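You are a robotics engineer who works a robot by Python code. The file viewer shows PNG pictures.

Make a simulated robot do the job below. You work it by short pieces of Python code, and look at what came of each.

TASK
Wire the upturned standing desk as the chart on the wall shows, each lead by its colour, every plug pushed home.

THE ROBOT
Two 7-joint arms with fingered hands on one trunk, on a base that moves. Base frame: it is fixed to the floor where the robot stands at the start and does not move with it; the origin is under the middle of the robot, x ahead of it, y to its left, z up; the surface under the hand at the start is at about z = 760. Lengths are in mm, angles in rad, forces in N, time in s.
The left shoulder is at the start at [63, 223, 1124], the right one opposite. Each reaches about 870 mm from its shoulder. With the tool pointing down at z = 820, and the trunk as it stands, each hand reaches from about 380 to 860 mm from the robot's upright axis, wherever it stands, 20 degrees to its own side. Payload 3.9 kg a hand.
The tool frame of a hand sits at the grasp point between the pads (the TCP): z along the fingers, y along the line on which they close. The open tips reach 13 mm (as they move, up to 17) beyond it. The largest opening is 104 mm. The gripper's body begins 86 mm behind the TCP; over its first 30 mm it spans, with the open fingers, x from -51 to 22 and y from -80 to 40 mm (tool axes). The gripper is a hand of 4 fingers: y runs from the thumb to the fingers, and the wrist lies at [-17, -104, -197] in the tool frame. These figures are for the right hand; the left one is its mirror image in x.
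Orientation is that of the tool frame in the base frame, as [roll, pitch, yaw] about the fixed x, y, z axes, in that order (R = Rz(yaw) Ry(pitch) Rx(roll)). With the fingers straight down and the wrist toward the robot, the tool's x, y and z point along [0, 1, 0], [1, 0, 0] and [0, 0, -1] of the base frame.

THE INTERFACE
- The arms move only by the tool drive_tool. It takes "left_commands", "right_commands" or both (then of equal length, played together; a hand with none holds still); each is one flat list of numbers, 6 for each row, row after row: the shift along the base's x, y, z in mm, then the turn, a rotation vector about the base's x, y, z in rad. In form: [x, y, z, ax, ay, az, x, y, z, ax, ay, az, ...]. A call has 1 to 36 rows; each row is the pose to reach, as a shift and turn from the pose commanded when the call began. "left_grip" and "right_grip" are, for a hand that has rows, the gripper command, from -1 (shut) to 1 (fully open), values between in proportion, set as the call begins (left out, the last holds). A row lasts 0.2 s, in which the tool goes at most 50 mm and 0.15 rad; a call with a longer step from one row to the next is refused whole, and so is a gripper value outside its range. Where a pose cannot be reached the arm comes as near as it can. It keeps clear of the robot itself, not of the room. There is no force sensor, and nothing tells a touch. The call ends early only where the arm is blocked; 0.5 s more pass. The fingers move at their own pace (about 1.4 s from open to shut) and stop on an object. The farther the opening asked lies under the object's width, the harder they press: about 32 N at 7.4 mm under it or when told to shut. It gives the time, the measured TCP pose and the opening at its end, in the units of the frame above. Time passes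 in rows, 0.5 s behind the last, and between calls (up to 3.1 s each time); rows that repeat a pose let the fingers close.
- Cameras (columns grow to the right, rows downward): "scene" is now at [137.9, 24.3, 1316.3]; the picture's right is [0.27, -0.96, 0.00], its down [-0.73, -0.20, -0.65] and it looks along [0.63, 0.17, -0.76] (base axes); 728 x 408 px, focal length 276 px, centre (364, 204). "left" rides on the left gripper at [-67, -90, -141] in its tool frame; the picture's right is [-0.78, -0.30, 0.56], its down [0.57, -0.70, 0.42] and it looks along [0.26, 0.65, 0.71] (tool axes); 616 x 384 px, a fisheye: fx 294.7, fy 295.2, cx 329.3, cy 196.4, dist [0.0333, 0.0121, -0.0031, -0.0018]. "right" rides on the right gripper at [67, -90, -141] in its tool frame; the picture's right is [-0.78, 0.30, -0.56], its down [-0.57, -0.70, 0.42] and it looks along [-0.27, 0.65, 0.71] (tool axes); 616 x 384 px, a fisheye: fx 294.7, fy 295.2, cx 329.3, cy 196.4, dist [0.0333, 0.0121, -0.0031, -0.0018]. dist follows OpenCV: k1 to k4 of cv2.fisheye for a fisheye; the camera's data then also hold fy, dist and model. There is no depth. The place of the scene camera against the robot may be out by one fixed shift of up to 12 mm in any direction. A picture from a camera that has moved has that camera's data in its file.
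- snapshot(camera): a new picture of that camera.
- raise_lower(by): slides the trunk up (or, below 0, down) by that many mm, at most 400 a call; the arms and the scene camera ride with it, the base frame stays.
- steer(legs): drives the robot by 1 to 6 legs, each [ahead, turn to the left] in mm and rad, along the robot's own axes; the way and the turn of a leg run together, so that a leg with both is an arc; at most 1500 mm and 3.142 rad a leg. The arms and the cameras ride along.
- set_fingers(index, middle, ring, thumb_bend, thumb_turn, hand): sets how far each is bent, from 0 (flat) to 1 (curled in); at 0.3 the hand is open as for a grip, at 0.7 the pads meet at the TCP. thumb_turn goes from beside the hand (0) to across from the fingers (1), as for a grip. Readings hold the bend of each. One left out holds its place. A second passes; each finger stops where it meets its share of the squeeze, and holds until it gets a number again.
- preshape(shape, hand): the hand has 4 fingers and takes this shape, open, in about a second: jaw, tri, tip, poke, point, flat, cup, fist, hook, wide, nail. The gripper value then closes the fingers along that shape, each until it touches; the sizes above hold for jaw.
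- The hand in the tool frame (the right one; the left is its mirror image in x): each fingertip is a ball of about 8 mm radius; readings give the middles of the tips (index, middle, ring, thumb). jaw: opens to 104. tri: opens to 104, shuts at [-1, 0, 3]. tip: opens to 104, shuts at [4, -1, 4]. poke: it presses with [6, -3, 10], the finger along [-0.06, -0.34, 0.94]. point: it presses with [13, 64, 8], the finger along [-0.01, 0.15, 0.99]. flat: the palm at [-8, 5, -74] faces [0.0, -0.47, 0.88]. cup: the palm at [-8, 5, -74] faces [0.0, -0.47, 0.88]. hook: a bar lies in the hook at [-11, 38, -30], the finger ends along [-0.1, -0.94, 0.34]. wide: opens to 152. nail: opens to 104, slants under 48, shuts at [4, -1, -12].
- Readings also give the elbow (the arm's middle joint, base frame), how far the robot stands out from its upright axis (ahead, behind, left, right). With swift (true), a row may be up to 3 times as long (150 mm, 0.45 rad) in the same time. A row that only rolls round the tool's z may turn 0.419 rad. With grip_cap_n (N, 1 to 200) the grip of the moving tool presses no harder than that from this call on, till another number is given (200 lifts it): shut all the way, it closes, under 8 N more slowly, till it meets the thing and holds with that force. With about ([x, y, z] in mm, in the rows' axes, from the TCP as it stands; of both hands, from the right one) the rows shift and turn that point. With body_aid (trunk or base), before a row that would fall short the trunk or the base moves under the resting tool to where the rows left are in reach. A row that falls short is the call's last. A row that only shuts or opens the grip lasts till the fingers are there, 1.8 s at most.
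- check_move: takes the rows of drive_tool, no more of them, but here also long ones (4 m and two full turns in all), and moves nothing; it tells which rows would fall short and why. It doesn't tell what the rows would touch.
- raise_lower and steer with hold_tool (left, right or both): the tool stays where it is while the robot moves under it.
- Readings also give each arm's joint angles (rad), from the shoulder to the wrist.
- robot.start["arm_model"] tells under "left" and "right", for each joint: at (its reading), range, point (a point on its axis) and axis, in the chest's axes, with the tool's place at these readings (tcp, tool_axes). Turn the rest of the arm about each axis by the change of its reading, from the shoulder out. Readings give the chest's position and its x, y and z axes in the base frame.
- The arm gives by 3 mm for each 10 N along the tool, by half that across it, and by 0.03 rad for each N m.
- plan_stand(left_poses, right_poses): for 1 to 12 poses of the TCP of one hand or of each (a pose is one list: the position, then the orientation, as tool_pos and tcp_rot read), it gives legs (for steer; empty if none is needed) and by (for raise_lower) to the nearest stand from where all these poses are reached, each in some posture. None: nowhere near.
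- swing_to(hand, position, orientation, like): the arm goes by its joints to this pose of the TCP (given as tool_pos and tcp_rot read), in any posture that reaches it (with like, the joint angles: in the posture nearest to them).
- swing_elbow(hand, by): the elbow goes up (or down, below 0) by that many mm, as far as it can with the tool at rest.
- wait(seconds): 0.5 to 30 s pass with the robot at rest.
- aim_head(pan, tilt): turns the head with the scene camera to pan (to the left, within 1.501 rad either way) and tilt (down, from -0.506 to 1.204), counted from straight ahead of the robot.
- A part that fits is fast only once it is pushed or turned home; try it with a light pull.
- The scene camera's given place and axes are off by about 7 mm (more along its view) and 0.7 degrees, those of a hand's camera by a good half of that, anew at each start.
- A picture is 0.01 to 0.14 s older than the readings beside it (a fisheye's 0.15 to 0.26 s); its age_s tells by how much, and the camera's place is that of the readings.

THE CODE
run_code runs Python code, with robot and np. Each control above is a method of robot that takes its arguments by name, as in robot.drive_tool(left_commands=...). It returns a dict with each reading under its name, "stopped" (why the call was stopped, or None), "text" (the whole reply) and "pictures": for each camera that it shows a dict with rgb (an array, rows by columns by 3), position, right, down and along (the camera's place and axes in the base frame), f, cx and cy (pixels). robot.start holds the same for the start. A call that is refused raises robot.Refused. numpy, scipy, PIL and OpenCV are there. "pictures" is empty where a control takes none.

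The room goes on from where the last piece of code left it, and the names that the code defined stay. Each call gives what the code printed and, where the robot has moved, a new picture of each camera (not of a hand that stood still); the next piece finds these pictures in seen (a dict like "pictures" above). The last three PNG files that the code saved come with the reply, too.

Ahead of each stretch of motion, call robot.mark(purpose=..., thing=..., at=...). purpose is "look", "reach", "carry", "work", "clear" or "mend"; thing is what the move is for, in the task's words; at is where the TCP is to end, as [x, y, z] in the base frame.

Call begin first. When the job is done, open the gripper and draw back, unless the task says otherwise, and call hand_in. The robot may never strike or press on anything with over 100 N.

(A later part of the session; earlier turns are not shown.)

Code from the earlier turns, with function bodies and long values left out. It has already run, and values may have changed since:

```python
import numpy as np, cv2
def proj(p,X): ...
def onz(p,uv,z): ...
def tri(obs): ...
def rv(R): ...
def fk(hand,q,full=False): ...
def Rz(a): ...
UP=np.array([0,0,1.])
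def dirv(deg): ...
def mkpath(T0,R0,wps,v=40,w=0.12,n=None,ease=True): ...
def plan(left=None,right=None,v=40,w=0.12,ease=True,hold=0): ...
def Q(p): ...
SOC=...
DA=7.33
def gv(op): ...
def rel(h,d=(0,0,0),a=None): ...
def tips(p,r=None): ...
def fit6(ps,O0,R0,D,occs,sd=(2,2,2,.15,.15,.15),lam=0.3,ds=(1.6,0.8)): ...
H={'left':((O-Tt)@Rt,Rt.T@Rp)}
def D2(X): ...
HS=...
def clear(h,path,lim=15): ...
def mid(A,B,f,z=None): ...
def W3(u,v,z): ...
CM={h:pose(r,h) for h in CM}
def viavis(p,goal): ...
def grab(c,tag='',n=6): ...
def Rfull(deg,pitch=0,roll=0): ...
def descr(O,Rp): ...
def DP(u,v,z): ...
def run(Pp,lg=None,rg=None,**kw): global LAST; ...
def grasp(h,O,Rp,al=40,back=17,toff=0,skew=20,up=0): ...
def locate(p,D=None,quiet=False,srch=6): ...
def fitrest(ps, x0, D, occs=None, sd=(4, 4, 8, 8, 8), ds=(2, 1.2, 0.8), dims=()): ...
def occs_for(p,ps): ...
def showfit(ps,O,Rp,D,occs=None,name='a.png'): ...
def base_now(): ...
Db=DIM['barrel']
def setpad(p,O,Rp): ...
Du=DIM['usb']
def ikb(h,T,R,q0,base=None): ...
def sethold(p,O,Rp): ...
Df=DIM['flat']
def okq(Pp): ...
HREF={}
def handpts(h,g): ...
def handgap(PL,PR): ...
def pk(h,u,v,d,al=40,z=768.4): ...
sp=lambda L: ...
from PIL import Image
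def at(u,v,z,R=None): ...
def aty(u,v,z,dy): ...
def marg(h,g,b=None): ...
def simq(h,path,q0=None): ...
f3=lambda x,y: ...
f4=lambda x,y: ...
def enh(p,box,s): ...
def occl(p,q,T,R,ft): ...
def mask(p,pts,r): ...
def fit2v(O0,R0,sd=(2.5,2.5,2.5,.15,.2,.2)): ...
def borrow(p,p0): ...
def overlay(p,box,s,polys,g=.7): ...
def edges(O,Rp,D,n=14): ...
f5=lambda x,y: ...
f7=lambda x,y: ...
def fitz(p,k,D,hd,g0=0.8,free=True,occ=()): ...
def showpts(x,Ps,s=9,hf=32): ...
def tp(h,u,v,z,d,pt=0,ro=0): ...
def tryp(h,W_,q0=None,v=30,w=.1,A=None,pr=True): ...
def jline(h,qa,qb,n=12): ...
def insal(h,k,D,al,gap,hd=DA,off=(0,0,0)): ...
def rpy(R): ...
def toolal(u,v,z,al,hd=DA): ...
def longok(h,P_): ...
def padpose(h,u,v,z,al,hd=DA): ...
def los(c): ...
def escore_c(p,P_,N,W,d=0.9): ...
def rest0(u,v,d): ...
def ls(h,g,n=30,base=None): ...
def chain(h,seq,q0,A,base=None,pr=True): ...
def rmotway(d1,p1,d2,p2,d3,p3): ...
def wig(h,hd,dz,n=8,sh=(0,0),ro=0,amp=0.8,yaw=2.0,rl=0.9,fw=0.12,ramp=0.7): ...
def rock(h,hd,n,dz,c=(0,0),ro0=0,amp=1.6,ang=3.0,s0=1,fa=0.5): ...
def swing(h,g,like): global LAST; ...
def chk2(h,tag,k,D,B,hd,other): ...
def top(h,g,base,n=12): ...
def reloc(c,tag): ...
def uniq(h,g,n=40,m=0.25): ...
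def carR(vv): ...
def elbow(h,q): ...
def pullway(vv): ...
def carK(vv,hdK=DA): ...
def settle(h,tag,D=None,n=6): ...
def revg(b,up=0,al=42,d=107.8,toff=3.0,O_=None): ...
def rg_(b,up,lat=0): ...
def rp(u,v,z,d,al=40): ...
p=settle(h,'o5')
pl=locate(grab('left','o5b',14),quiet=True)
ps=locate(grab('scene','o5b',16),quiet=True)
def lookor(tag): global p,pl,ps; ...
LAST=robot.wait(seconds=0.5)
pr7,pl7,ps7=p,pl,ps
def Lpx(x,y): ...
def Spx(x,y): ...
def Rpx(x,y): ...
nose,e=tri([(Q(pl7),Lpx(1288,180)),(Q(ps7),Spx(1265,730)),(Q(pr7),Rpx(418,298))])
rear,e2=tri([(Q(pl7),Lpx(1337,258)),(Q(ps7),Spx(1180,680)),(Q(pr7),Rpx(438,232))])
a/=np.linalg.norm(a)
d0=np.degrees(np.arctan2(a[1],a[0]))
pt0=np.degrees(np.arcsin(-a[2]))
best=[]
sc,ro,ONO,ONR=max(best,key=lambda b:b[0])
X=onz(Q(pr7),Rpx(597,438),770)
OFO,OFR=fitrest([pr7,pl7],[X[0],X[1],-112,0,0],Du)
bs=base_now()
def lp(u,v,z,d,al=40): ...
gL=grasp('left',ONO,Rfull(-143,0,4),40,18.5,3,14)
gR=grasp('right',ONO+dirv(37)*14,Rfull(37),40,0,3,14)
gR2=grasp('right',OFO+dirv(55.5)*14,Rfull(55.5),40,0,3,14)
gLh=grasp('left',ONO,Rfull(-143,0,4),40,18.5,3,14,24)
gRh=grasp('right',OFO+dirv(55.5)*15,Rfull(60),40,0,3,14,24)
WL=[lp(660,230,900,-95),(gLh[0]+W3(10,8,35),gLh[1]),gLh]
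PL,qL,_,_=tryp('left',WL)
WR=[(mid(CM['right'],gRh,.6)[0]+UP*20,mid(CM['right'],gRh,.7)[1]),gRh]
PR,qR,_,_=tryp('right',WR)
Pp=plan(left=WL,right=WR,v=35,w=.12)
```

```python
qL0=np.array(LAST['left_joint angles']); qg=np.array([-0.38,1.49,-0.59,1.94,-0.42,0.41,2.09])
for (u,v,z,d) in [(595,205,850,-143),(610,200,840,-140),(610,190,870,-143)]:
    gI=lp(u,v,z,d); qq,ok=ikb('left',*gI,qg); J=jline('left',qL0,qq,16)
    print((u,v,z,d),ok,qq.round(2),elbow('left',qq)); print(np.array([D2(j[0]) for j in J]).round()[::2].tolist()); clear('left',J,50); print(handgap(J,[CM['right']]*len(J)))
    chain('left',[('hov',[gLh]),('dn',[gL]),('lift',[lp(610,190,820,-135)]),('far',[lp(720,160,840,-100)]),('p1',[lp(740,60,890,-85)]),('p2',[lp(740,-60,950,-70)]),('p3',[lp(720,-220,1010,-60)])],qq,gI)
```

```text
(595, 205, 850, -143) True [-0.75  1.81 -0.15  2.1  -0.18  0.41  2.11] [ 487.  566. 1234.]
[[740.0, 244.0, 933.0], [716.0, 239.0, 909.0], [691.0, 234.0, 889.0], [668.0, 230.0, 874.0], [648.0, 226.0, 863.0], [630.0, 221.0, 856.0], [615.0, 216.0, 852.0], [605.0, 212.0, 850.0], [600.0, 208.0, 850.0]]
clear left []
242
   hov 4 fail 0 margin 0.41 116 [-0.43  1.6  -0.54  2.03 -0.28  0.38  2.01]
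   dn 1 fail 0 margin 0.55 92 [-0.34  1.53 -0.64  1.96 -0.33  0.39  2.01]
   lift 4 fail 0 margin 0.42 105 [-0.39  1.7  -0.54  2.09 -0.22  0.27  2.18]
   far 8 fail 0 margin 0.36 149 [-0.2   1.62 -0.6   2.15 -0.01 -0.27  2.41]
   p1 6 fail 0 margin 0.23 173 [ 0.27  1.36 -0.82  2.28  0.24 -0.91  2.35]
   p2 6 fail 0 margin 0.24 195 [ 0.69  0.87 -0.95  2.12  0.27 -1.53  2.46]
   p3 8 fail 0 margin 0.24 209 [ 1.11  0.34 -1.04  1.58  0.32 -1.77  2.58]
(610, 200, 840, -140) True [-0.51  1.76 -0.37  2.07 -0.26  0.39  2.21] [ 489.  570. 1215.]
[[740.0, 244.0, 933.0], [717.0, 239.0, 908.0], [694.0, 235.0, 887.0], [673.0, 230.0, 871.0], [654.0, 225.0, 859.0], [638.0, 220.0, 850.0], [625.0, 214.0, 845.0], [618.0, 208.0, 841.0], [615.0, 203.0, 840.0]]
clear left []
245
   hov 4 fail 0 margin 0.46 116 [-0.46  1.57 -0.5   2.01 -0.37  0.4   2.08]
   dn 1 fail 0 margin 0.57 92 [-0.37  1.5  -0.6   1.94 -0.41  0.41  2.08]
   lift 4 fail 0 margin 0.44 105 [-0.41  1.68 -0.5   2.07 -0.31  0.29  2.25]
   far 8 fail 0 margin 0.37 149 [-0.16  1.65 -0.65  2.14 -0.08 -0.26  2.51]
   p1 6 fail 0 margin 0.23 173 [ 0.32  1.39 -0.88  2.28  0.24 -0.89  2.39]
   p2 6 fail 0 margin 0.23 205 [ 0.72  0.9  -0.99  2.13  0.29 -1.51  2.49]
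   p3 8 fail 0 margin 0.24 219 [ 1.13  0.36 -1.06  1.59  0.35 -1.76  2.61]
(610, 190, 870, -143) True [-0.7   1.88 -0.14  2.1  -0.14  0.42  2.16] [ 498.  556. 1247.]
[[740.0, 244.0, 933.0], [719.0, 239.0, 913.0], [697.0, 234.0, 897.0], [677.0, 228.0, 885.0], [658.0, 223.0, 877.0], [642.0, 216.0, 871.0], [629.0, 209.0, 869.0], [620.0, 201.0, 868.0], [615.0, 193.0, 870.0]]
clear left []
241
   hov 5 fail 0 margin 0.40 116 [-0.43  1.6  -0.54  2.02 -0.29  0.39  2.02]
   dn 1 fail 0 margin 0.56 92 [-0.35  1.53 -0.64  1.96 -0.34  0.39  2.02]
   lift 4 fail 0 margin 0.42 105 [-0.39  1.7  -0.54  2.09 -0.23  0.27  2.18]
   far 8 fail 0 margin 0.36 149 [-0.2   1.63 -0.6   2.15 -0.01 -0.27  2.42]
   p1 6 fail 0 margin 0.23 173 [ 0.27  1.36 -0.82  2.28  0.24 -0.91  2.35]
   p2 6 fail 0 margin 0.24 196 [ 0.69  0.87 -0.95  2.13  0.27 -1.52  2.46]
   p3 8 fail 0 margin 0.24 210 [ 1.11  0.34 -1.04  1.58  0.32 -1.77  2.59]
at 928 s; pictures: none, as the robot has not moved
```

```python
gI=lp(600,205,845,-143); qq,ok=ikb('left',*gI,np.array([-0.51,1.76,-0.37,2.07,-0.26,0.39,2.21]))
robot.mark(purpose='mend',thing='take the upper orange plug, to straighten the lead after it stuck',at=[float(x) for x in gL[0]])
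swing('left',gI,qq)
gLh2=(gLh[0]-W3(-1.5,-0.8,2.5),gLh[1]); gRh2=(gRh[0]-W3(-3.4,1,2.2),gRh[1])
WR=[(mid(CM['right'],gRh2,.6)[0]+UP*15,mid(CM['right'],gRh2,.7)[1]),gRh2]
Pp=plan(left=[gLh2],right=WR,v=35,w=.13); r=okq(Pp); print(r,handgap(Pp['left'],Pp['right'])); assert r is True
run(Pp,lg=gv(26),rg=gv(26))
LAST=robot.wait(seconds=0.5)
pl=settle('left','o8'); pr=settle('right','o8')
ocs=[occs_for(pl,[pl,pr])[0],None]
ONO,ONR,sc=fit6([pl,pr],ONO,ONR,Du,ocs,sd=(2,2,1,.15,.1,.1)); descr(ONO,ONR); showfit([pl,pr],ONO,ONR,Du,ocs)
print([D2(t).round(1) for t in tips(pl,pl['r'])[::3]])
```

```text
left pos [573.3 283.  845.8] err [ 0.1  -0.18  0.62] rot err mrad [-1.  4.  2.] open 27.7 idx [-9.  20.2  3.8] thumb [  1.  -22.6   3.5] elbow [414.6, 622.8, 1230.6] q [-0.562, 1.806, -0.333, 2.086, -0.194, 0.421, 2.126] chest z 1177.8
None
True 113
left pos [557.6 279.7 795. ] err [-1.52  0.75 -0.08] rot err mrad [ 2.  2. -2.] open 27.7 idx [-9.  20.2  3.8] thumb [  1.  -22.6   3.5] elbow [395.9, 637.3, 1165.1] q [-0.426, 1.588, -0.536, 2.012, -0.319, 0.396, 2.044] chest z 1174.4
right pos [513.6 140.1 794.3] err [ 0.92 -0.37  0.73] rot err mrad [1. 3. 3.] open 26.5 idx [ 8.8 20.9  4.3] thumb [  0.2 -22.8   2.1] elbow [130.4, -163.7, 907.1] q [0.159, 0.471, -1.337, 2.091, -0.428, -1.211, 2.119] chest z 1174.4
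locate left 271 med px 0.13 1 dev [-1.3 -0.9  0.9  2.3  0.6  2.3] sd [0.13 0.08 0.1 ]
vis-cmd (u,v,z) [-2.72 -0.55  1.89] rot mrad [ 2.3  0.5 -0. ]
locate right 326 med px 0.08 1 dev [ 0.3 -0.2  1.1 -0.  -0.8 -0.1] sd [0.07 0.06 0.08]
vis-cmd (u,v,z) [-1.59  1.12  3.26] rot mrad [2.5 1.2 3.2]
O [538.96 262.96 770.31] desk [568.1  192.05 770.31] dir -142.6 pitch(nose down) 1.4 roll 16.6
[array([593.9, 183.4, 798.5]), array([571.2, 220.9, 795.2])]
at 933 s; pictures: scene, right, left, a.png
```

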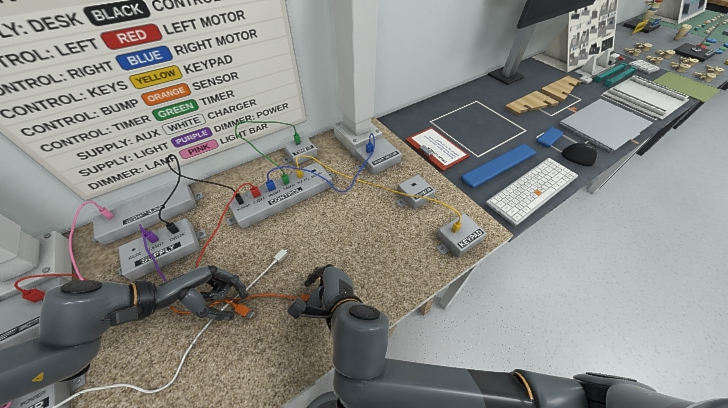

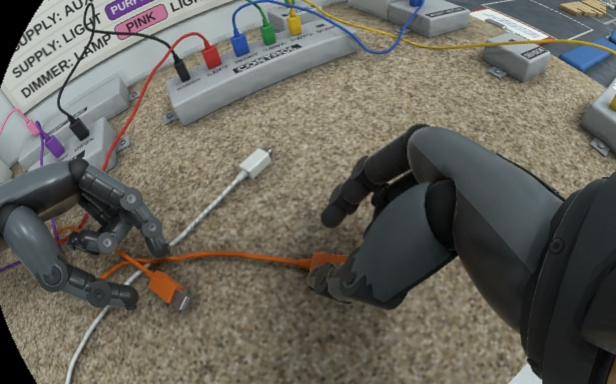

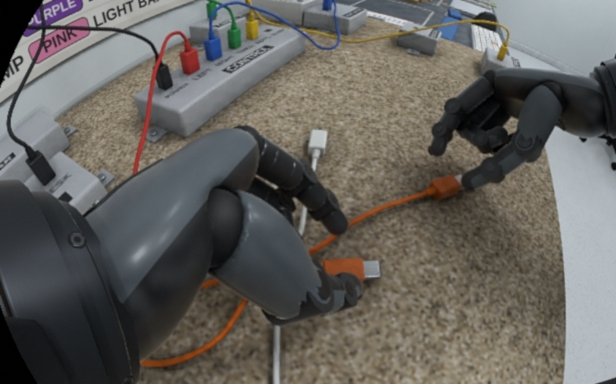

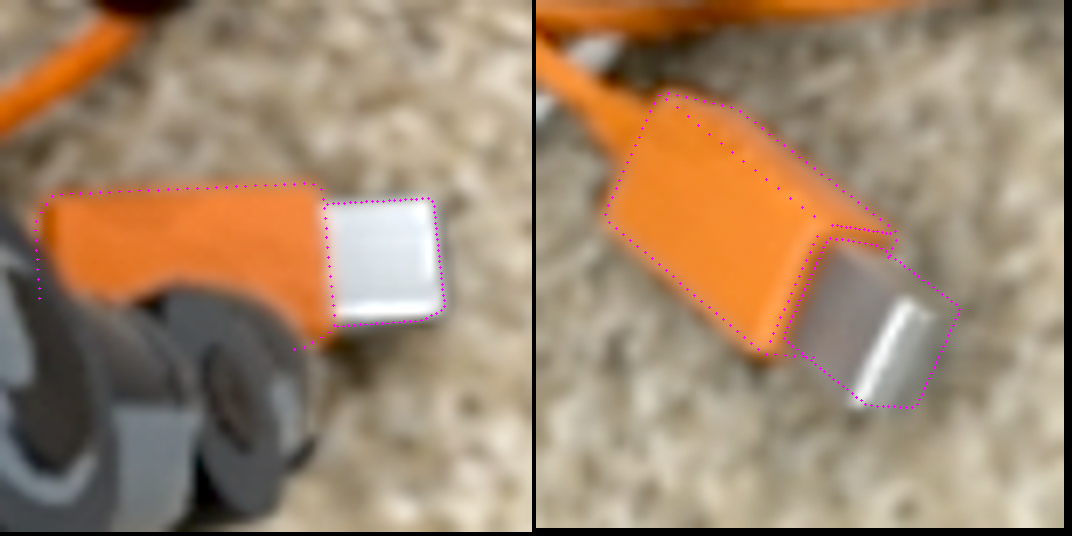

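```python
for xy in [(1110,655),(1180,648),(1215,642),(1250,635),(1290,629),(1330,625),(1400,628)]: print('OF strand',D2(onz(Q(ps7),Spx(*xy),767)).round(0))
for xy in [(1050,762),(1090,720),(1140,675),(1200,620)]: print('white',D2(onz(Q(ps7),Spx(*xy),765)).round(0))
goal=grasp('left',ONO,Rfull(-142.6,0,4),39,18.5,3,14); 
ft=np.array(LAST['left_fingertips']); print([D2(goal[0]+goal[1]@t).round(1) for t in ft])
print([ (k,D2(goal[0]+goal[1]@np.array(HS[k][0],float)).round()) for k in ('idxDIP','thIP','ringPIP','ringDIP','midPIP')])
```

```text
OF strand [624. 230. 767.]
OF strand [611. 205. 767.]
OF strand [605. 191. 767.]
OF strand [600. 178. 767.]
OF strand [592. 163. 767.]
OF strand [584. 148. 767.]
OF strand [566. 123. 767.]
white [595. 264. 765.]
white [603. 246. 765.]
white [610. 223. 765.]
white [619. 194. 765.]
[array([595.3, 182.9, 775.1]), array([615.3, 230.5, 802.4]), array([628. , 246.6, 796.6]), array([572.3, 220.2, 771.6])]
[('idxDIP', array([606., 182., 785.])), ('thIP', array([575., 228., 794.])), ('ringPIP', array([642., 222., 782.])), ('ringDIP', array([623., 243., 786.])), ('midPIP', array([629., 202., 790.]))]
at 933 s; pictures: none, as the robot has not moved
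```

```python
h='left'
_pick_R=Rfull(-142.6,1.0,6)
def pick3(h,p,O,Rp,Rg,D,tag,al=39,back=18.5,toff=3,cap=19,other=('right',),lat=0,op=None):
    goal=grasp(h,O,Rg,al,back,toff,14); g=viavis(p,goal); gk='lg' if h=='left' else 'rg'
    print('shift',D2(g[0]-CM[h][0]),'turn',np.degrees(rv(g[1]@CM[h][1].T)))
    g0=(g[0]+Rg[:,1]*lat,g[1])
    run(plan(**{h:[(g0[0]+UP*10,g[1]),g0]},v=6,w=0.03),**({} if op is None else {gk:gv(op)}))
    run({h:[g]},**{gk:-1},grip_cap_n=9); run({h:[g]},**{gk:-1},grip_cap_n=cap)
    H[h]=((O-goal[0])@goal[1],goal[1].T@Rp)
    p=settle(h,tag,D); ot=[locate(grab(c,tag,8),quiet=True) for c in other]; ps=[p]+ot; oc=occs_for(p,ps)
    O2,R2,sc=fit6(ps,O,mid((O,Rp),(O,Rg),.5)[1],D,oc,sd=(2,2,1,.2,.08,.15)); descr(O2,R2); showfit(ps,O2,R2,D,oc); sethold(p,O2,R2); setpad(p,O2,R2); HREF[h]=H[h]
    return p,O2,R2
pl,O,Rp=pick3('left',pl,ONO,ONR,_pick_R,Du,'o9',39,18.5,2.6,19,('right',),-1.5,22)
```

```text
shift [  1.11  -0.47 -23.39] turn [-0.51 -2.85  0.47]
left pos [560.  279.5 772.2] err [ 0.62 -0.31  0.67] rot err mrad [4. 1. 1.] open 23.5 idx [-7.8 17.9  3.7] thumb [ -1.2 -20.1   2.5] elbow [384.1, 638.8, 1143.5] q [-0.417, 1.497, -0.565, 1.969, -0.349, 0.37, 1.972] chest z 1174.4
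left pos [560.4 279.  772.1] err [0.12 0.38 0.41] rot err mrad [ 4.  1. -1.] open 10.0 idx [-8.2 12.5  5. ] thumb [ -0.9 -16.8   4.1] elbow [386.2, 636.2, 1138.4] q [-0.408, 1.499, -0.572, 1.969, -0.349, 0.368, 1.977] chest z 1176.5
left pos [559.1 277.5 773.3] err [-1.18 -1.12  1.61] rot err mrad [ 1.  1. -1.] open 10.8 idx [-8.4 11.5  4.5] thumb [  1.  -13.7   2.8] elbow [386.2, 636.2, 1138.4] q [-0.408, 1.497, -0.572, 1.97, -0.349, 0.368, 1.977] chest z 1176.5
locate left 273 med px 0.15 {} dev [ 0.1  0.6 -0.9  2.2 -0.   0.3] sd [0.11 0.07 0.09]
vis-cmd (u,v,z) [-3.24 -1.15  2.9 ] rot mrad [ 4.2  1.8 -1. ]
O [539.13 263.01 770.55] desk [568.28 192.07 770.55] dir -143.6 pitch(nose down) 1.0 roll 15.5
PAD [[-16.43  13.69   1.58]
 [-18.92 -12.94   4.9 ]]
at 936 s; pictures: scene, left, a.png
```

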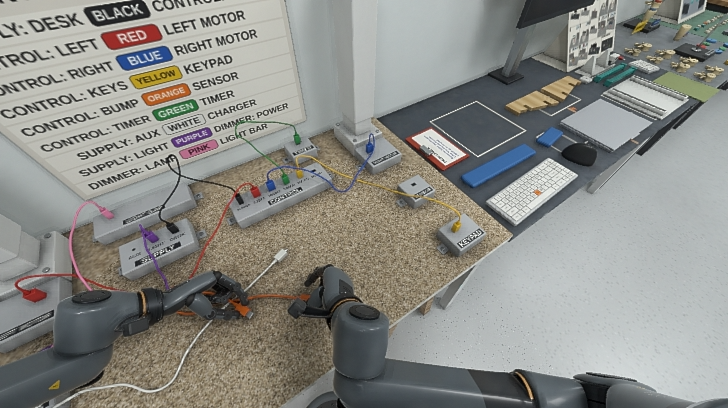

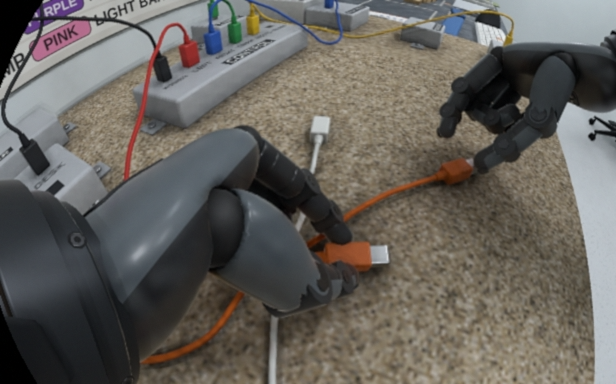

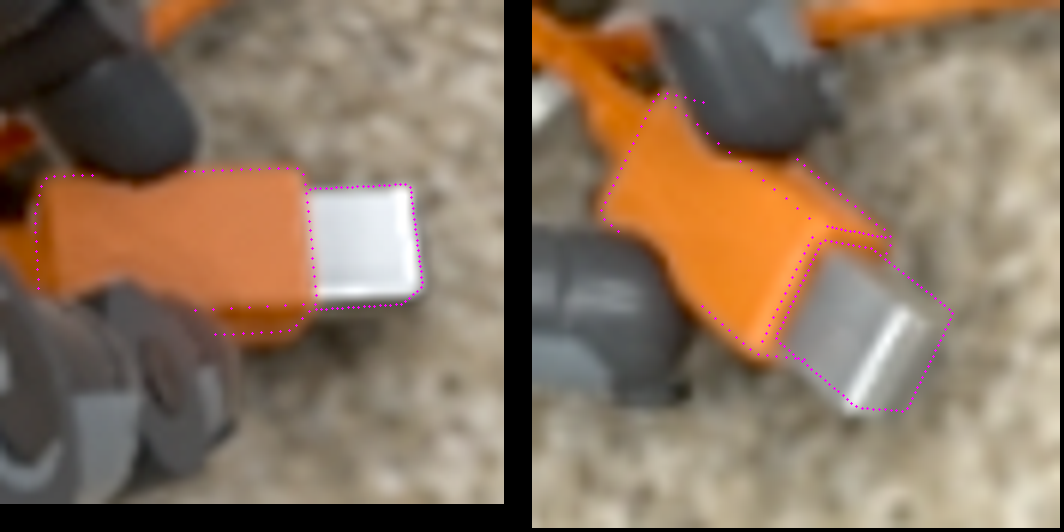

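```python
pr=settle('right','o9'); oc=occs_for(pr,[pr,pl])
OFO,OFR=fitrest([pr,pl],[OFO[0],OFO[1],-124.5,0,1],Du,oc); dOF=descr(OFO,OFR)[0]
goal=grasp('right',OFO+dirv(dOF+180)*16,Rfull(dOF+180+2),40,0,3.2,14); g=viavis(pr,goal)
print(D2(g[0]-CM['right'][0]))
robot.mark(purpose='mend',thing='take the other orange plug, to straighten the lead',at=[float(x) for x in g[0]])
run(plan(right=[(g[0]+UP*9,g[1]),g],v=7,w=.03))
run({'right':[g]},rg=-1,grip_cap_n=12)
LAST=robot.wait(seconds=0.5)
pr=settle('right','o10'); print([((t-OFO)@OFR).round(1) for t in tips(pr,pr['r'])[::3]])
# both arms' next moves
def lrel(u,v,z,d,pt=0): return tp('left',u,v,z,d,pt,12)
WL=[lrel(590,185,815,-138),lrel(690,140,845,-110),lrel(725,130,850,-100)]
tryp('left',WL)
WR=[rp(500,120,795,65),rp(475,200,800,80),rp(478,300,798,92),rp(500,385,780,100)]
tryp('right',WR)
PL=mkpath(*CM['left'],WL,25,.1); PR=mkpath(*CM['right'],WR,25,.1); print(len(PL),len(PR))
n0=6; N=n0+len(PR); PLf=PL+[PL[-1]]*(N-len(PL)); PRf=[CM['right']]*n0+PR
print(okq({'left':PLf,'right':PRf}),handgap(PLf,PRf)); clear('left',PL[2:],20); clear('right',PR[2:],15)
```

```text
locate right 330 med px 0.08 1 dev [ 1.3  0.1  0.3  2.2 -0.6 -0.6] sd [0.07 0.06 0.08]
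vis-cmd (u,v,z) [-1.98  1.12  3.3 ] rot mrad [2.4 0.4 3.8]
O [503.97 134.25 768.89] desk [516.98  68.86 768.89] dir -124.8 pitch(nose down) -1.1 roll -0.1
score 52.9 {}
O [503.97 134.25 768.89] desk [516.98  68.86 768.89] dir -124.8 pitch(nose down) -1.1 roll -0.1
[ -0.26   1.62 -24.6 ]
right pos [512.9 140.7 768.9] err [ 0.69 -1.35 -0.07] rot err mrad [ 4. -1.  3.] open 26.6 idx [ 8.8 20.9  4.3] thumb [  0.2 -22.8   2.1] elbow [126.7, -153.4, 905.2] q [0.136, 0.445, -1.356, 2.005, -0.497, -1.187, 2.201] chest z 1176.5
right pos [510.9 141.6 770.9] err [-1.31 -0.45  1.93] rot err mrad [5. 1. 6.] open 11.9 idx [ 7.8 12.   3.8] thumb [  1.  -16.6   3.4] elbow [126.7, -153.4, 905.2] q [0.136, 0.447, -1.356, 2.007, -0.496, -1.189, 2.201] chest z 1174.9
locate right 341 med px 0.08 0 dev [ 1.3 -0.4  0.2 -1.2 -1.6 -0.5] sd [0.06 0.06 0.07]
vis-cmd (u,v,z) [-2.63  2.06  4.32] rot mrad [ 7.3 -1.2  3.4]
[array([-17.4,  11.6,   5. ]), array([-15.3, -16. ,   4.3])]
10 fail [] margin 0.33 worst 108 [-0.12  1.62 -0.63  2.18  0.02 -0.35  2.39]
37 fail [11, 12, 13, 14, 15, 16, 17, 18, 19, 20, 21, 22, 23, 24, 25, 26, 27, 28, 29, 30, 31, 32, 33, 34, 35, 36] margin 0.10 worst -37 [ 0.15 -0.3  -0.9   1.07  0.45 -1.91  2.9 ]
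11 38
Traceback (most recent call last):
  File "code587", line 18, in <module>
    print(okq({'left':PLf,'right':PRf}),handgap(PLf,PRf)); clear('left',PL[2:],20); clear('right',PR[2:],15)
          ~~~^^^^^^^^^^^^^^^^^^^^^^^^^^
  File "code184", line 2, in okq
    c=robot.check_move(**{h+'_commands':torows(h,p) for h,p in Pp.items()}); t=c['text']
Refused: commands must be a list of 6 to 216 entries
at 939 s; pictures: scene, right
```

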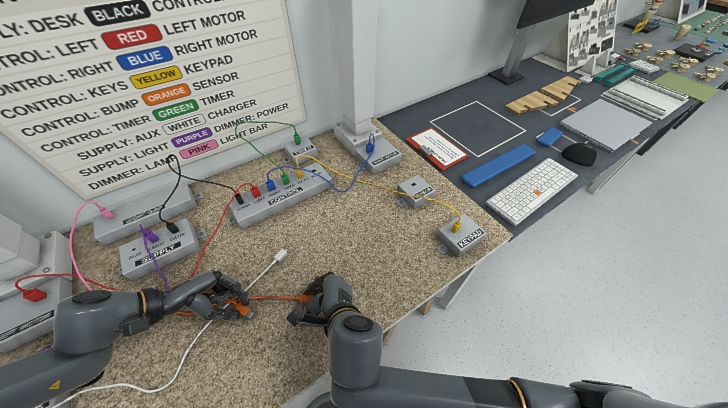

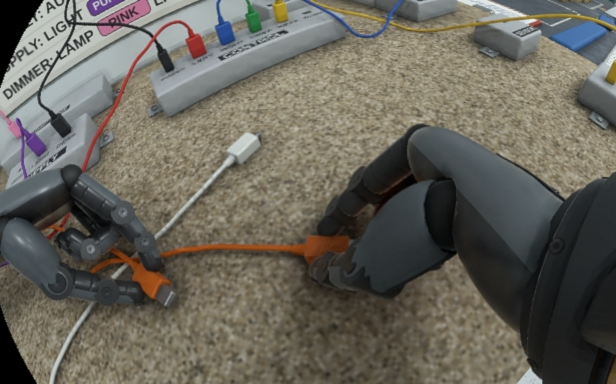

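```python
def rp(u,v,z,d,al=40): return grasp('right',DP(u,v,z),Rfull(d),al,0,0,14)
WR=[rp(505,110,795,64),rp(475,200,800,80),rp(478,300,798,92),rp(505,385,785,98)]
tryp('right',WR)
PL=mkpath(*CM['left'],WL,25,.1); PR=mkpath(*CM['right'],WR,25,.1); print(len(PL),len(PR))
n0=6; N=n0+len(PR); PLf=PL+[PL[-1]]*(N-len(PL)); PRf=[CM['right']]*n0+PR
print(okq({'left':PLf,'right':PRf}),handgap(PLf,PRf)); clear('left',PL[2:],20); clear('right',PR[2:],15)
print(np.array([D2(x[0]) for x in PL]).round().tolist())
```

```text
13 fail [] margin 0.25 worst 109 [ 0.34 -0.15 -1.65  1.56 -0.21 -1.04  1.85]
11 15
True 96
clear left []
clear right []
[[596.0, 203.0, 784.0], [604.0, 200.0, 805.0], [615.0, 196.0, 821.0], [632.0, 189.0, 826.0], [649.0, 182.0, 832.0], [665.0, 175.0, 837.0], [682.0, 168.0, 843.0], [699.0, 161.0, 848.0], [715.0, 156.0, 851.0], [727.0, 153.0, 853.0], [732.0, 152.0, 854.0]]
at 939 s; pictures: scene
```

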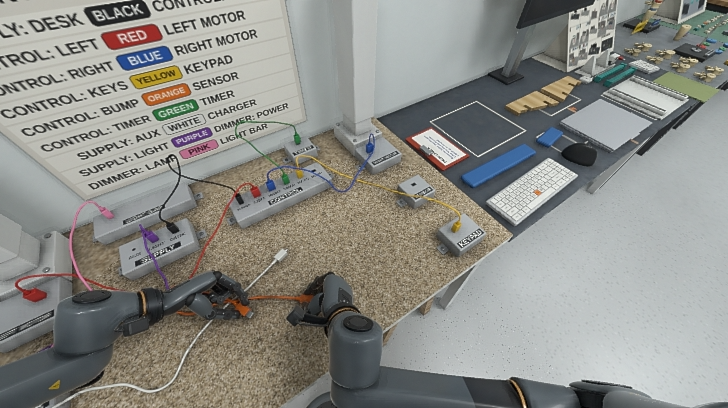

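```python
WL=[lrel(590,185,815,-138),lrel(670,148,842,-115),lrel(698,138,846,-105)]
PL=mkpath(*CM['left'],WL,25,.1); PR=mkpath(*CM['right'],WR,25,.1)
n0=5; N=n0+len(PR); PLf=PL+[PL[-1]]*(N-len(PL)); PRf=[CM['right']]*n0+PR
r=okq({'left':PLf,'right':PRf}); print(r,handgap(PLf,PRf)); assert r is True
robot.mark(purpose='mend',thing='straighten the orange lead through its crossing with the red and purple',at=[float(x) for x in WR[-1][0]])
run({'left':PLf,'right':PRf})
LAST=robot.wait(seconds=0.5)
pr=settle('right','o11'); pl=settle('left','o11')
Image.fromarray(enh(pr,(0,0,616,384),3)).save('a.png')
```

```text
True 84
left pos [680.2 247.5 850.4] err [-0.1  -0.7   0.73] rot err mrad [ 0.  1. -0.] open 9.6 idx [-7.6 12.3  3.7] thumb [  2.8 -14.1   1.8] elbow [415.1, 629.1, 1178.6] q [-0.267, 1.644, -0.531, 2.187, -0.082, -0.248, 2.412] chest z 1175.3
right pos [453.2 441.2 784.6] err [ 0.77  0.26 -0.58] rot err mrad [-5. -0. -1.] open 11.0 idx [ 8.  11.8  4. ] thumb [  1.4 -15.5   3.9] elbow [289.9, -32.9, 937.0] q [0.595, -0.141, -1.754, 1.576, -0.101, -1.054, 2.093] chest z 1175.3
locate right 226 med px 0.12 1 dev [0.3 0.4 0.7 0.4 1.5 0.1] sd [0.06 0.07 0.09]
vis-cmd (u,v,z) [-2.48  1.26  1.98] rot mrad [-1.4 -1.3 -0. ]
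locate left 268 med px 0.06 1 dev [-0.6  1.1 -0.8  1.3  0.7  0.5] sd [0.12 0.09 0.1 ]
vis-cmd (u,v,z) [-1.29 -0.62  0.78] rot mrad [-0.3  1.8 -0.2]
at 945 s; pictures: scene, right, left, a.png
```

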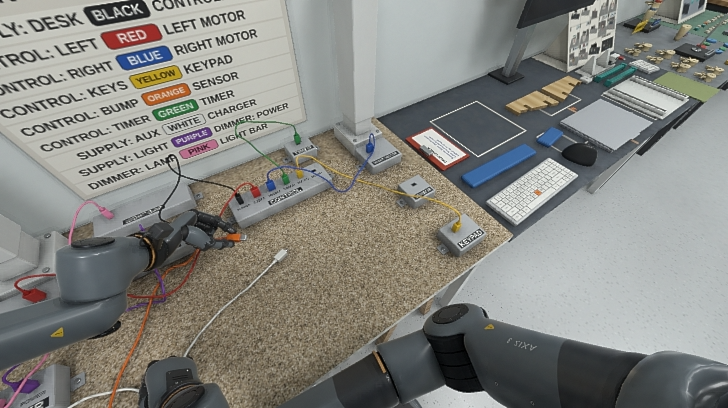

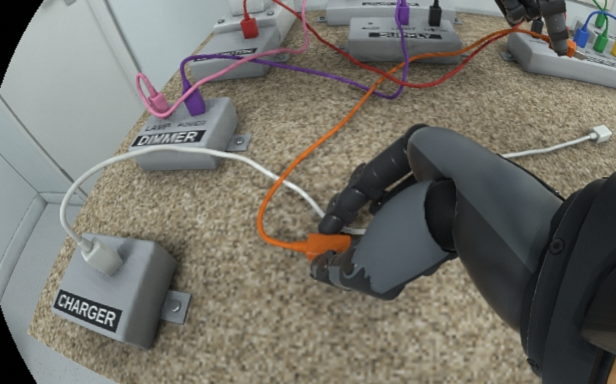

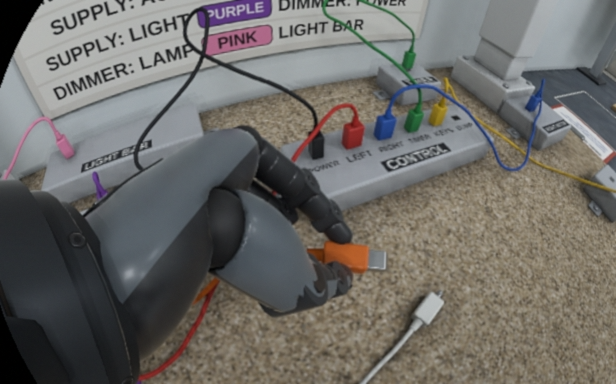

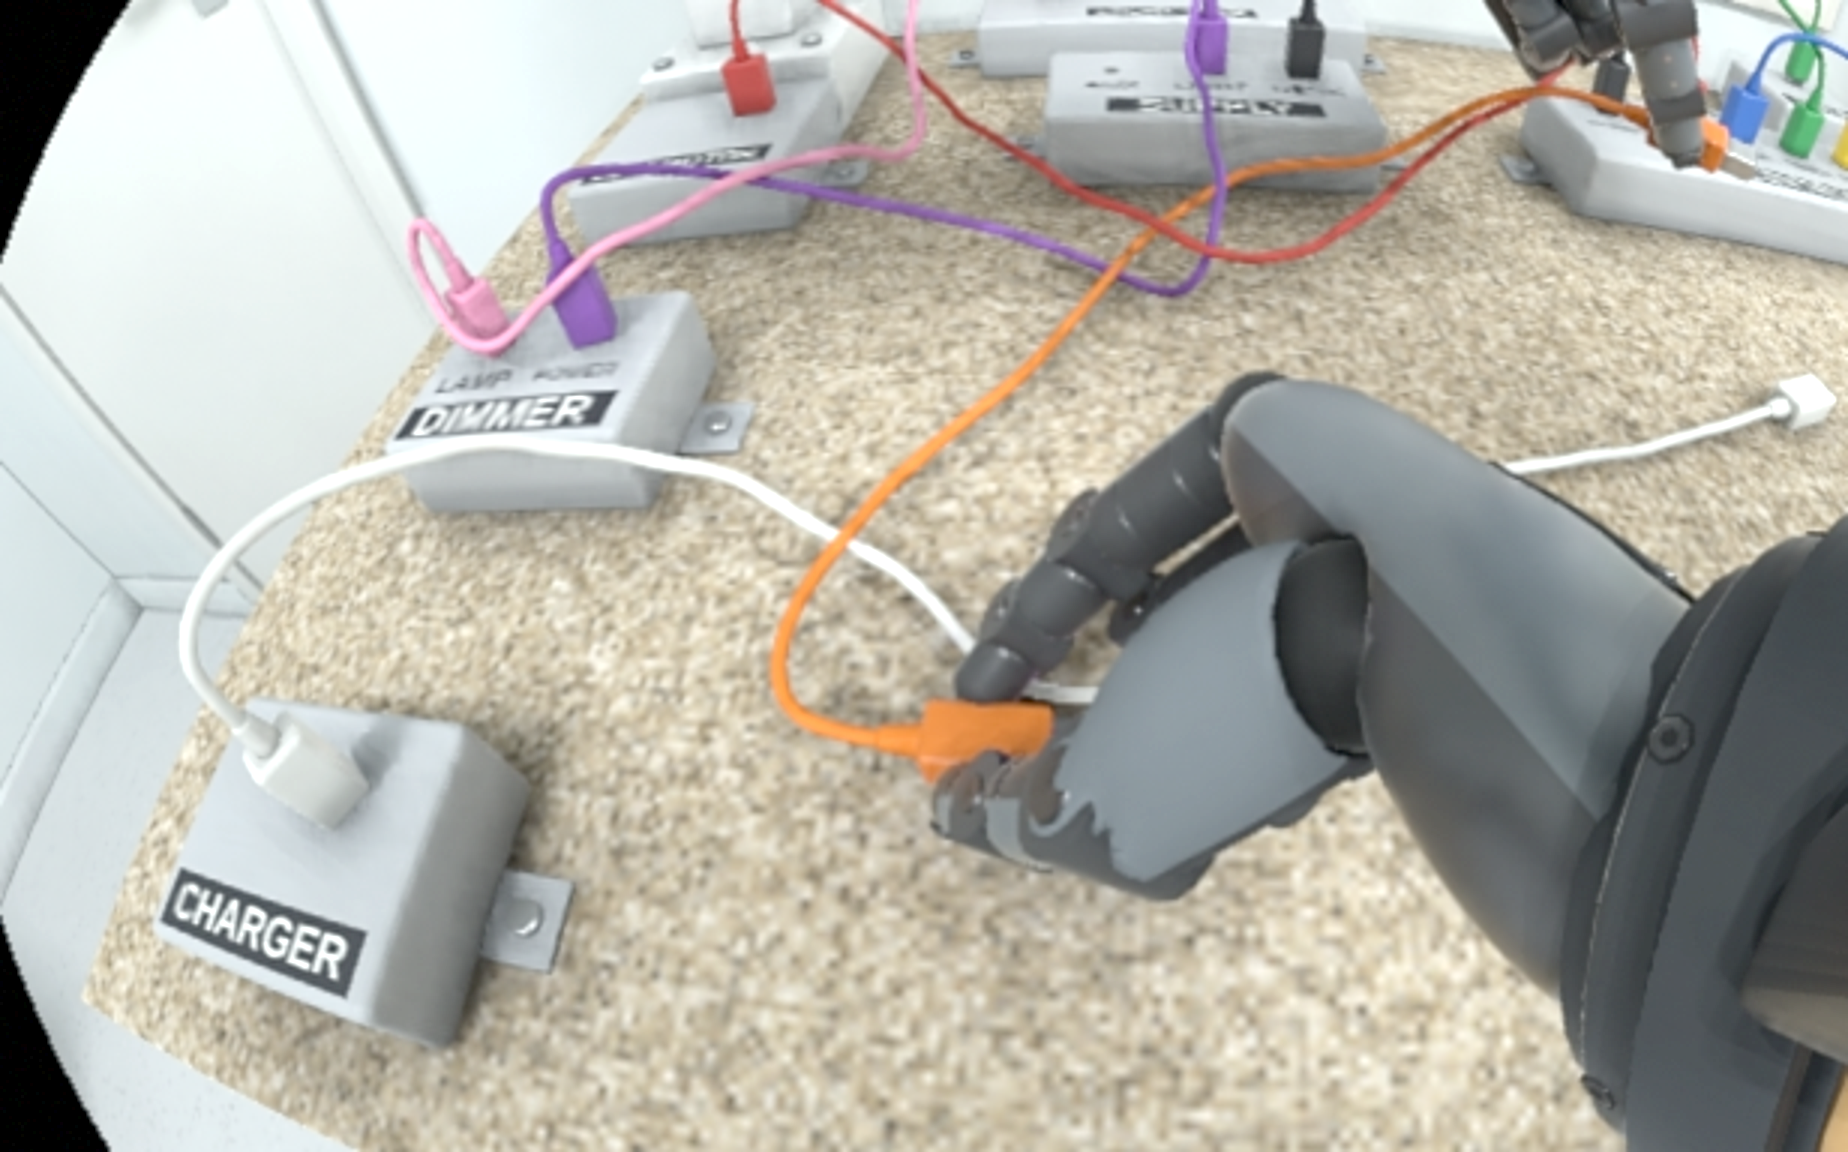

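```python
def armpts(h,q):
    B_=Rz(np.radians(bs[2])); pts=fk(h,np.array(q),True)[2]@B_.T+[bs[0],bs[1],bs[3]]
    return np.array([pts[3]+f*(pts[5]-pts[3]) for f in np.linspace(0,1,7)])
WL=[lrel(715,70,875,-95),lrel(725,10,900,-85)]
WR=[rp(550,385,800,98),rp(590,375,774,96)]
PL,qL,_,_=tryp('left',WL); PR,qR,_,_=tryp('right',WR)
Pp=plan(left=WL,right=WR,v=14); print(len(Pp['left']),okq(Pp),handgap(Pp['left'],Pp['right']),[handgap([a],[b]) for a,b in zip(Pp['left'],Pp['right'])])
A_=armpts('left',qL); X_,r_=handpts('right',WR[-1]); print((np.linalg.norm(A_[:,None]-X_[None],axis=2)-r_[None]-50).min(), np.array([D2(a) for a in A_]).round().tolist())
print(np.array([D2(a) for a in armpts('right',qR)]).round().tolist())
for xy in [(1090,690),(1030,685),(960,635),(900,570),(845,540),(740,480)]: print(D2(onz(Q(pr),np.array(xy)/3,765)).round())
```

```text
7 fail [] margin 0.19 worst 180 [ 0.35  1.24 -0.86  2.31  0.19 -1.09  2.33]
5 fail [] margin 0.17 worst 101 [ 0.67 -0.23 -1.64  1.33  0.01 -0.9   2.03]
12 True 30 [79, 67, 57, 47, 38, 33, 30, 30, 32, 36, 40, 42]
44.68519621898602 [[558.0, 495.0, 1080.0], [567.0, 438.0, 1076.0], [575.0, 380.0, 1072.0], [584.0, 323.0, 1068.0], [593.0, 266.0, 1065.0], [601.0, 208.0, 1061.0], [610.0, 151.0, 1057.0]]
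[[306.0, -48.0, 954.0], [335.0, 3.0, 950.0], [363.0, 53.0, 946.0], [391.0, 104.0, 942.0], [419.0, 154.0, 938.0], [447.0, 205.0, 934.0], [475.0, 255.0, 930.0]]
[529. 362. 765.]
[530. 377. 765.]
[544. 396. 765.]
[565. 415. 765.]
[575. 433. 765.]
[599. 473. 765.]
at 945 s; pictures: scene
```

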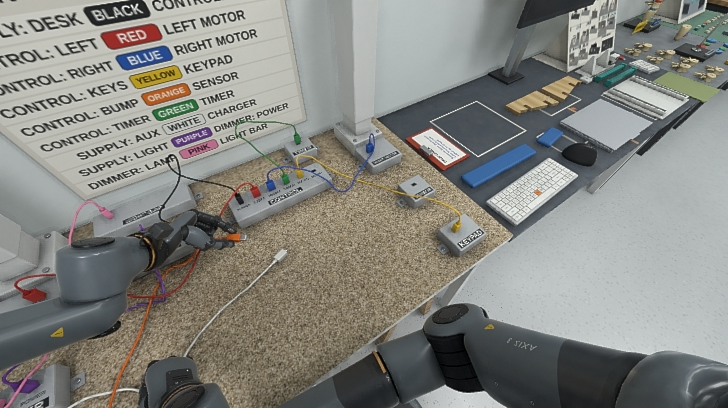

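```python
WL=[lrel(718,55,884,-93)]
WR=[rp(540,378,798,98),rp(573,366,787,97),rp(575,365,774.5,97)]
Pp=plan(left=WL,right=WR,v=13); r=okq(Pp); print(len(Pp['left']),r,handgap(Pp['left'],Pp['right'])); assert r is True
robot.mark(purpose='work',thing='draw the orange lead out from under the red and purple',at=[float(x) for x in WL[-1][0]])
run(Pp)
LAST=robot.wait(seconds=0.5)
pr=settle('right','o12'); pl=settle('left','o12')
Image.fromarray(enh(pr,(0,0,616,384),3)).save('a.png')
```

```text
9 True 21
left pos [705.6 169.3 887.7] err [-0.37  0.19  0.03] rot err mrad [-2.  4. -5.] open 9.7 idx [-7.6 12.3  3.7] thumb [  3.5 -13.1   2. ] elbow [464.3, 599.5, 1124.2] q [0.183, 1.44, -0.782, 2.314, 0.202, -0.771, 2.285] chest z 1176.7
right pos [525.7 428.8 774.1] err [ 1.39 -1.22 -0.58] rot err mrad [-6.  1.  3.] open 12.1 idx [ 8.  11.8  4. ] thumb [  0.5 -14.7   2.7] elbow [331.7, -30.6, 967.1] q [0.792, -0.161, -1.714, 1.424, 0.051, -0.902, 2.15] chest z 1176.7
locate right 167 med px 0.09 1 dev [ 0.2  1.5  0.1  1.2 -0.2 -1.2] sd [0.08 0.11 0.11]
vis-cmd (u,v,z) [-2.52  1.04  2.02] rot mrad [-1.8  0.8  3.6]
locate left 247 med px 0.04 0 dev [ 0.6 -0.1 -0.6  1.2  0.4  2. ] sd [0.14 0.12 0.11]
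vis-cmd (u,v,z) [-1.58 -0.69  1.6 ] rot mrad [-0.7  6.  -3.1]
at 948 s; pictures: scene, right, left, a.png
```

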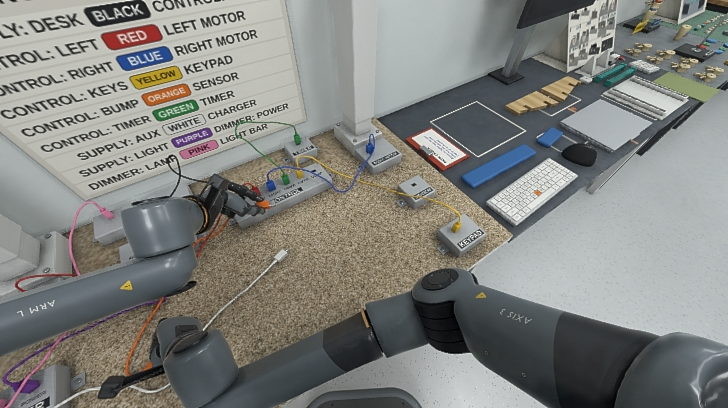

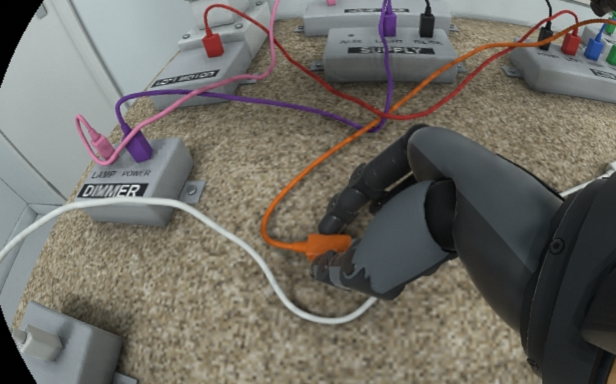

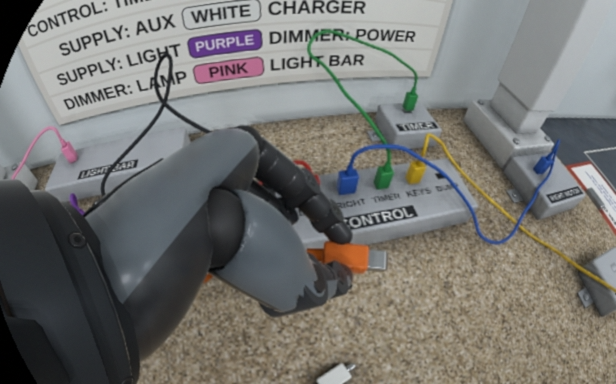

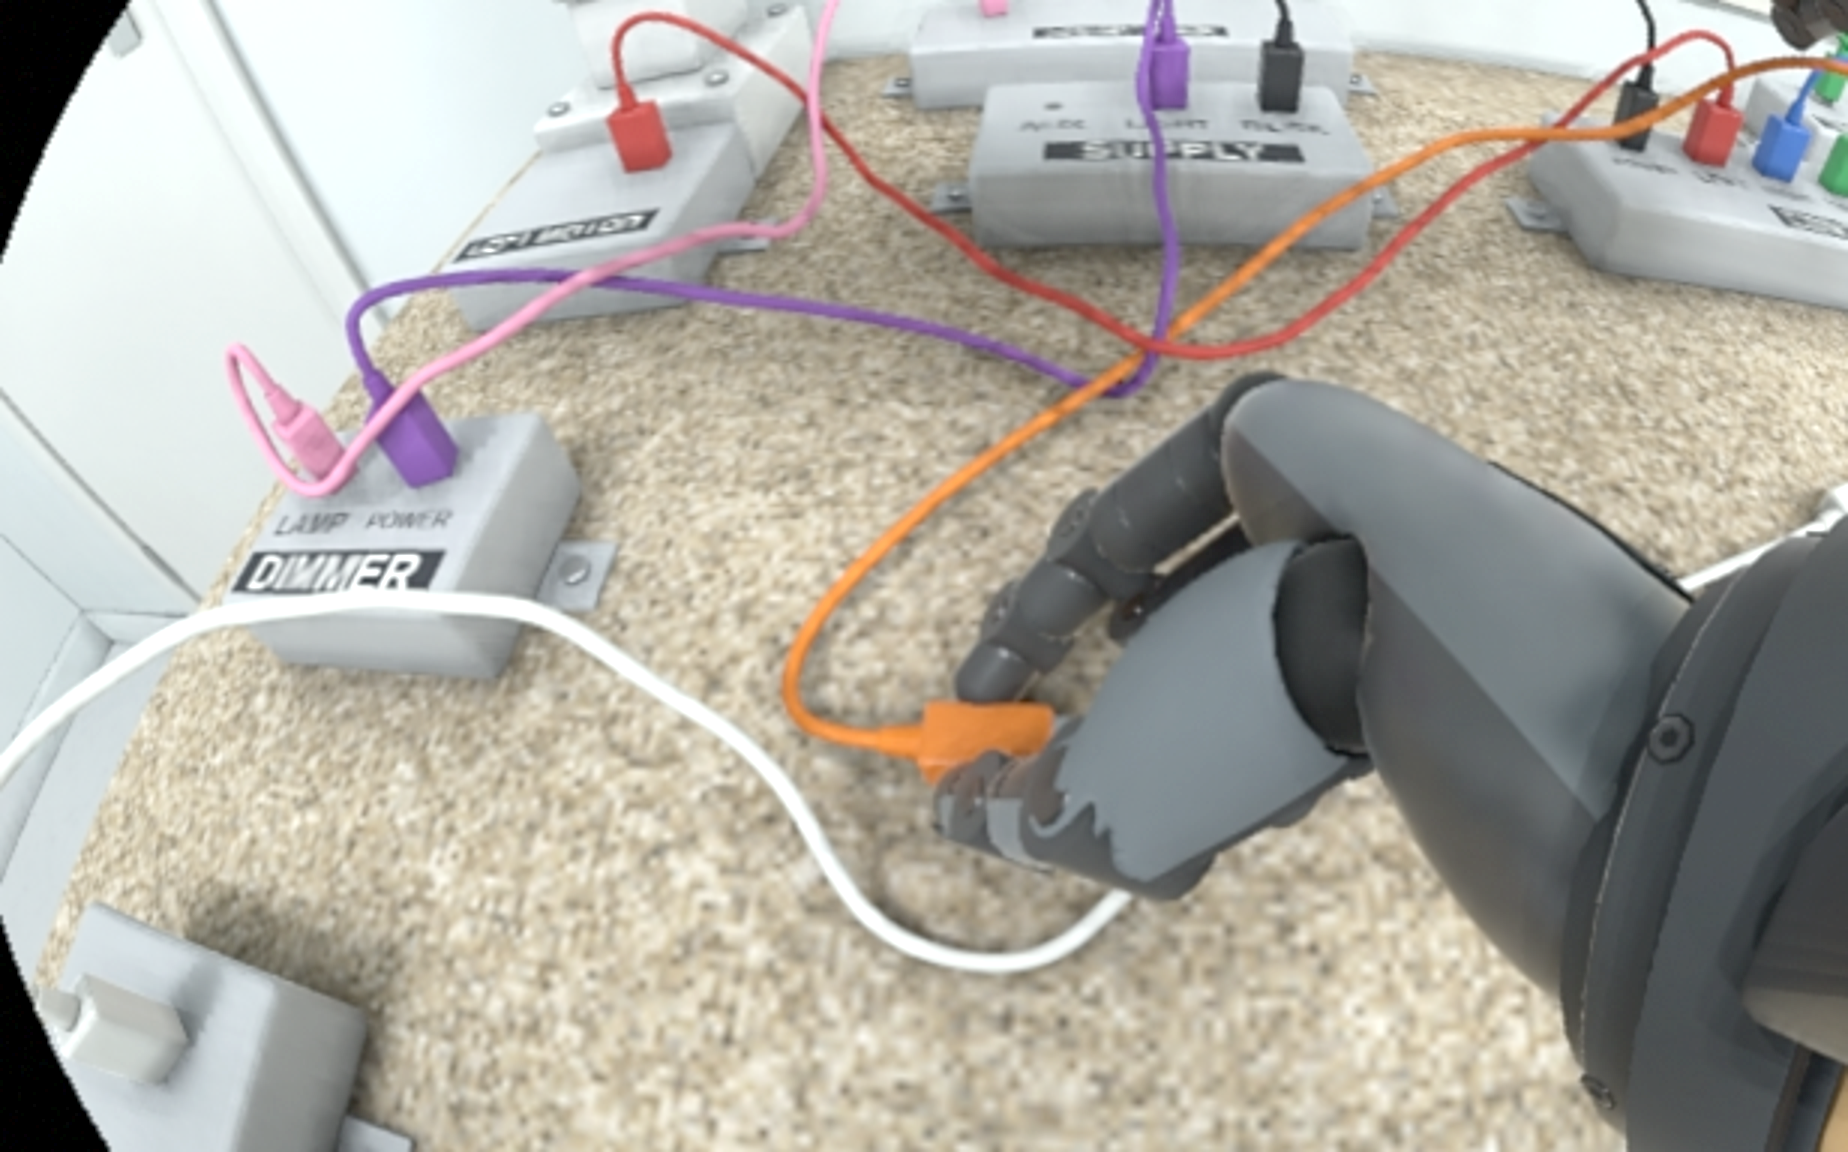

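```python
g0=rel('right',-UP*2)
WR=[(g0[0]+W3(-4,-6,24),g0[1]),rp(525,300,810,90),rp(505,270,812,85)]
PR=[g0,g0,g0]+mkpath(*g0,WR,20,.1)
WL=[lrel(728,-60,925,-80),lrel(730,-95,938,-76)]
PL=[CM['left']]*5+mkpath(*CM['left'],WL,14,.1); N=max(len(PL),len(PR)); PR+= [PR[-1]]*(N-len(PR)); PL+=[PL[-1]]*(N-len(PL))
tryp('left',WL); r=okq({'left':PL,'right':PR}); print(N,r,handgap(PL,PR)); assert r is True
run({'left':PL,'right':PR},rg=gv(28))
LAST=robot.wait(seconds=0.5)
pr=settle('right','o13')
Image.fromarray(enh(pr,(0,0,616,384),3)).save('a.png')
```

```text
7 fail [] margin 0.20 worst 188 [ 0.68  0.82 -0.97  2.1   0.21 -1.49  2.38]
18 True 22
left pos [729.2  20.6 942.8] err [-1.06 -0.52  1.13] rot err mrad [-2.  0. -0.] open 9.7 idx [-7.6 12.3  3.7] thumb [  3.5 -13.1   2. ] elbow [546.0, 443.9, 1030.9] q [0.686, 0.824, -0.976, 2.1, 0.213, -1.491, 2.381] chest z 1175.3
right pos [466.2 326.7 812.2] err [ 0.32 -0.16  0.02] rot err mrad [-5. -1.  2.] open 29.0 idx [ 8.9 21.5  4.1] thumb [  0.  -23.    2.6] elbow [294.4, -123.6, 949.1] q [0.688, 0.169, -1.747, 1.944, -0.157, -1.255, 2.297] chest z 1175.3
locate right 407 med px 0.08 1 dev [-0.  -0.3  0.6  2.1  1.1  0.6] sd [0.06 0.06 0.07]
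vis-cmd (u,v,z) [-2.38  1.02  1.47] rot mrad [-3.7 -0.9  1.9]
at 953 s; pictures: scene, right, left, a.png
```

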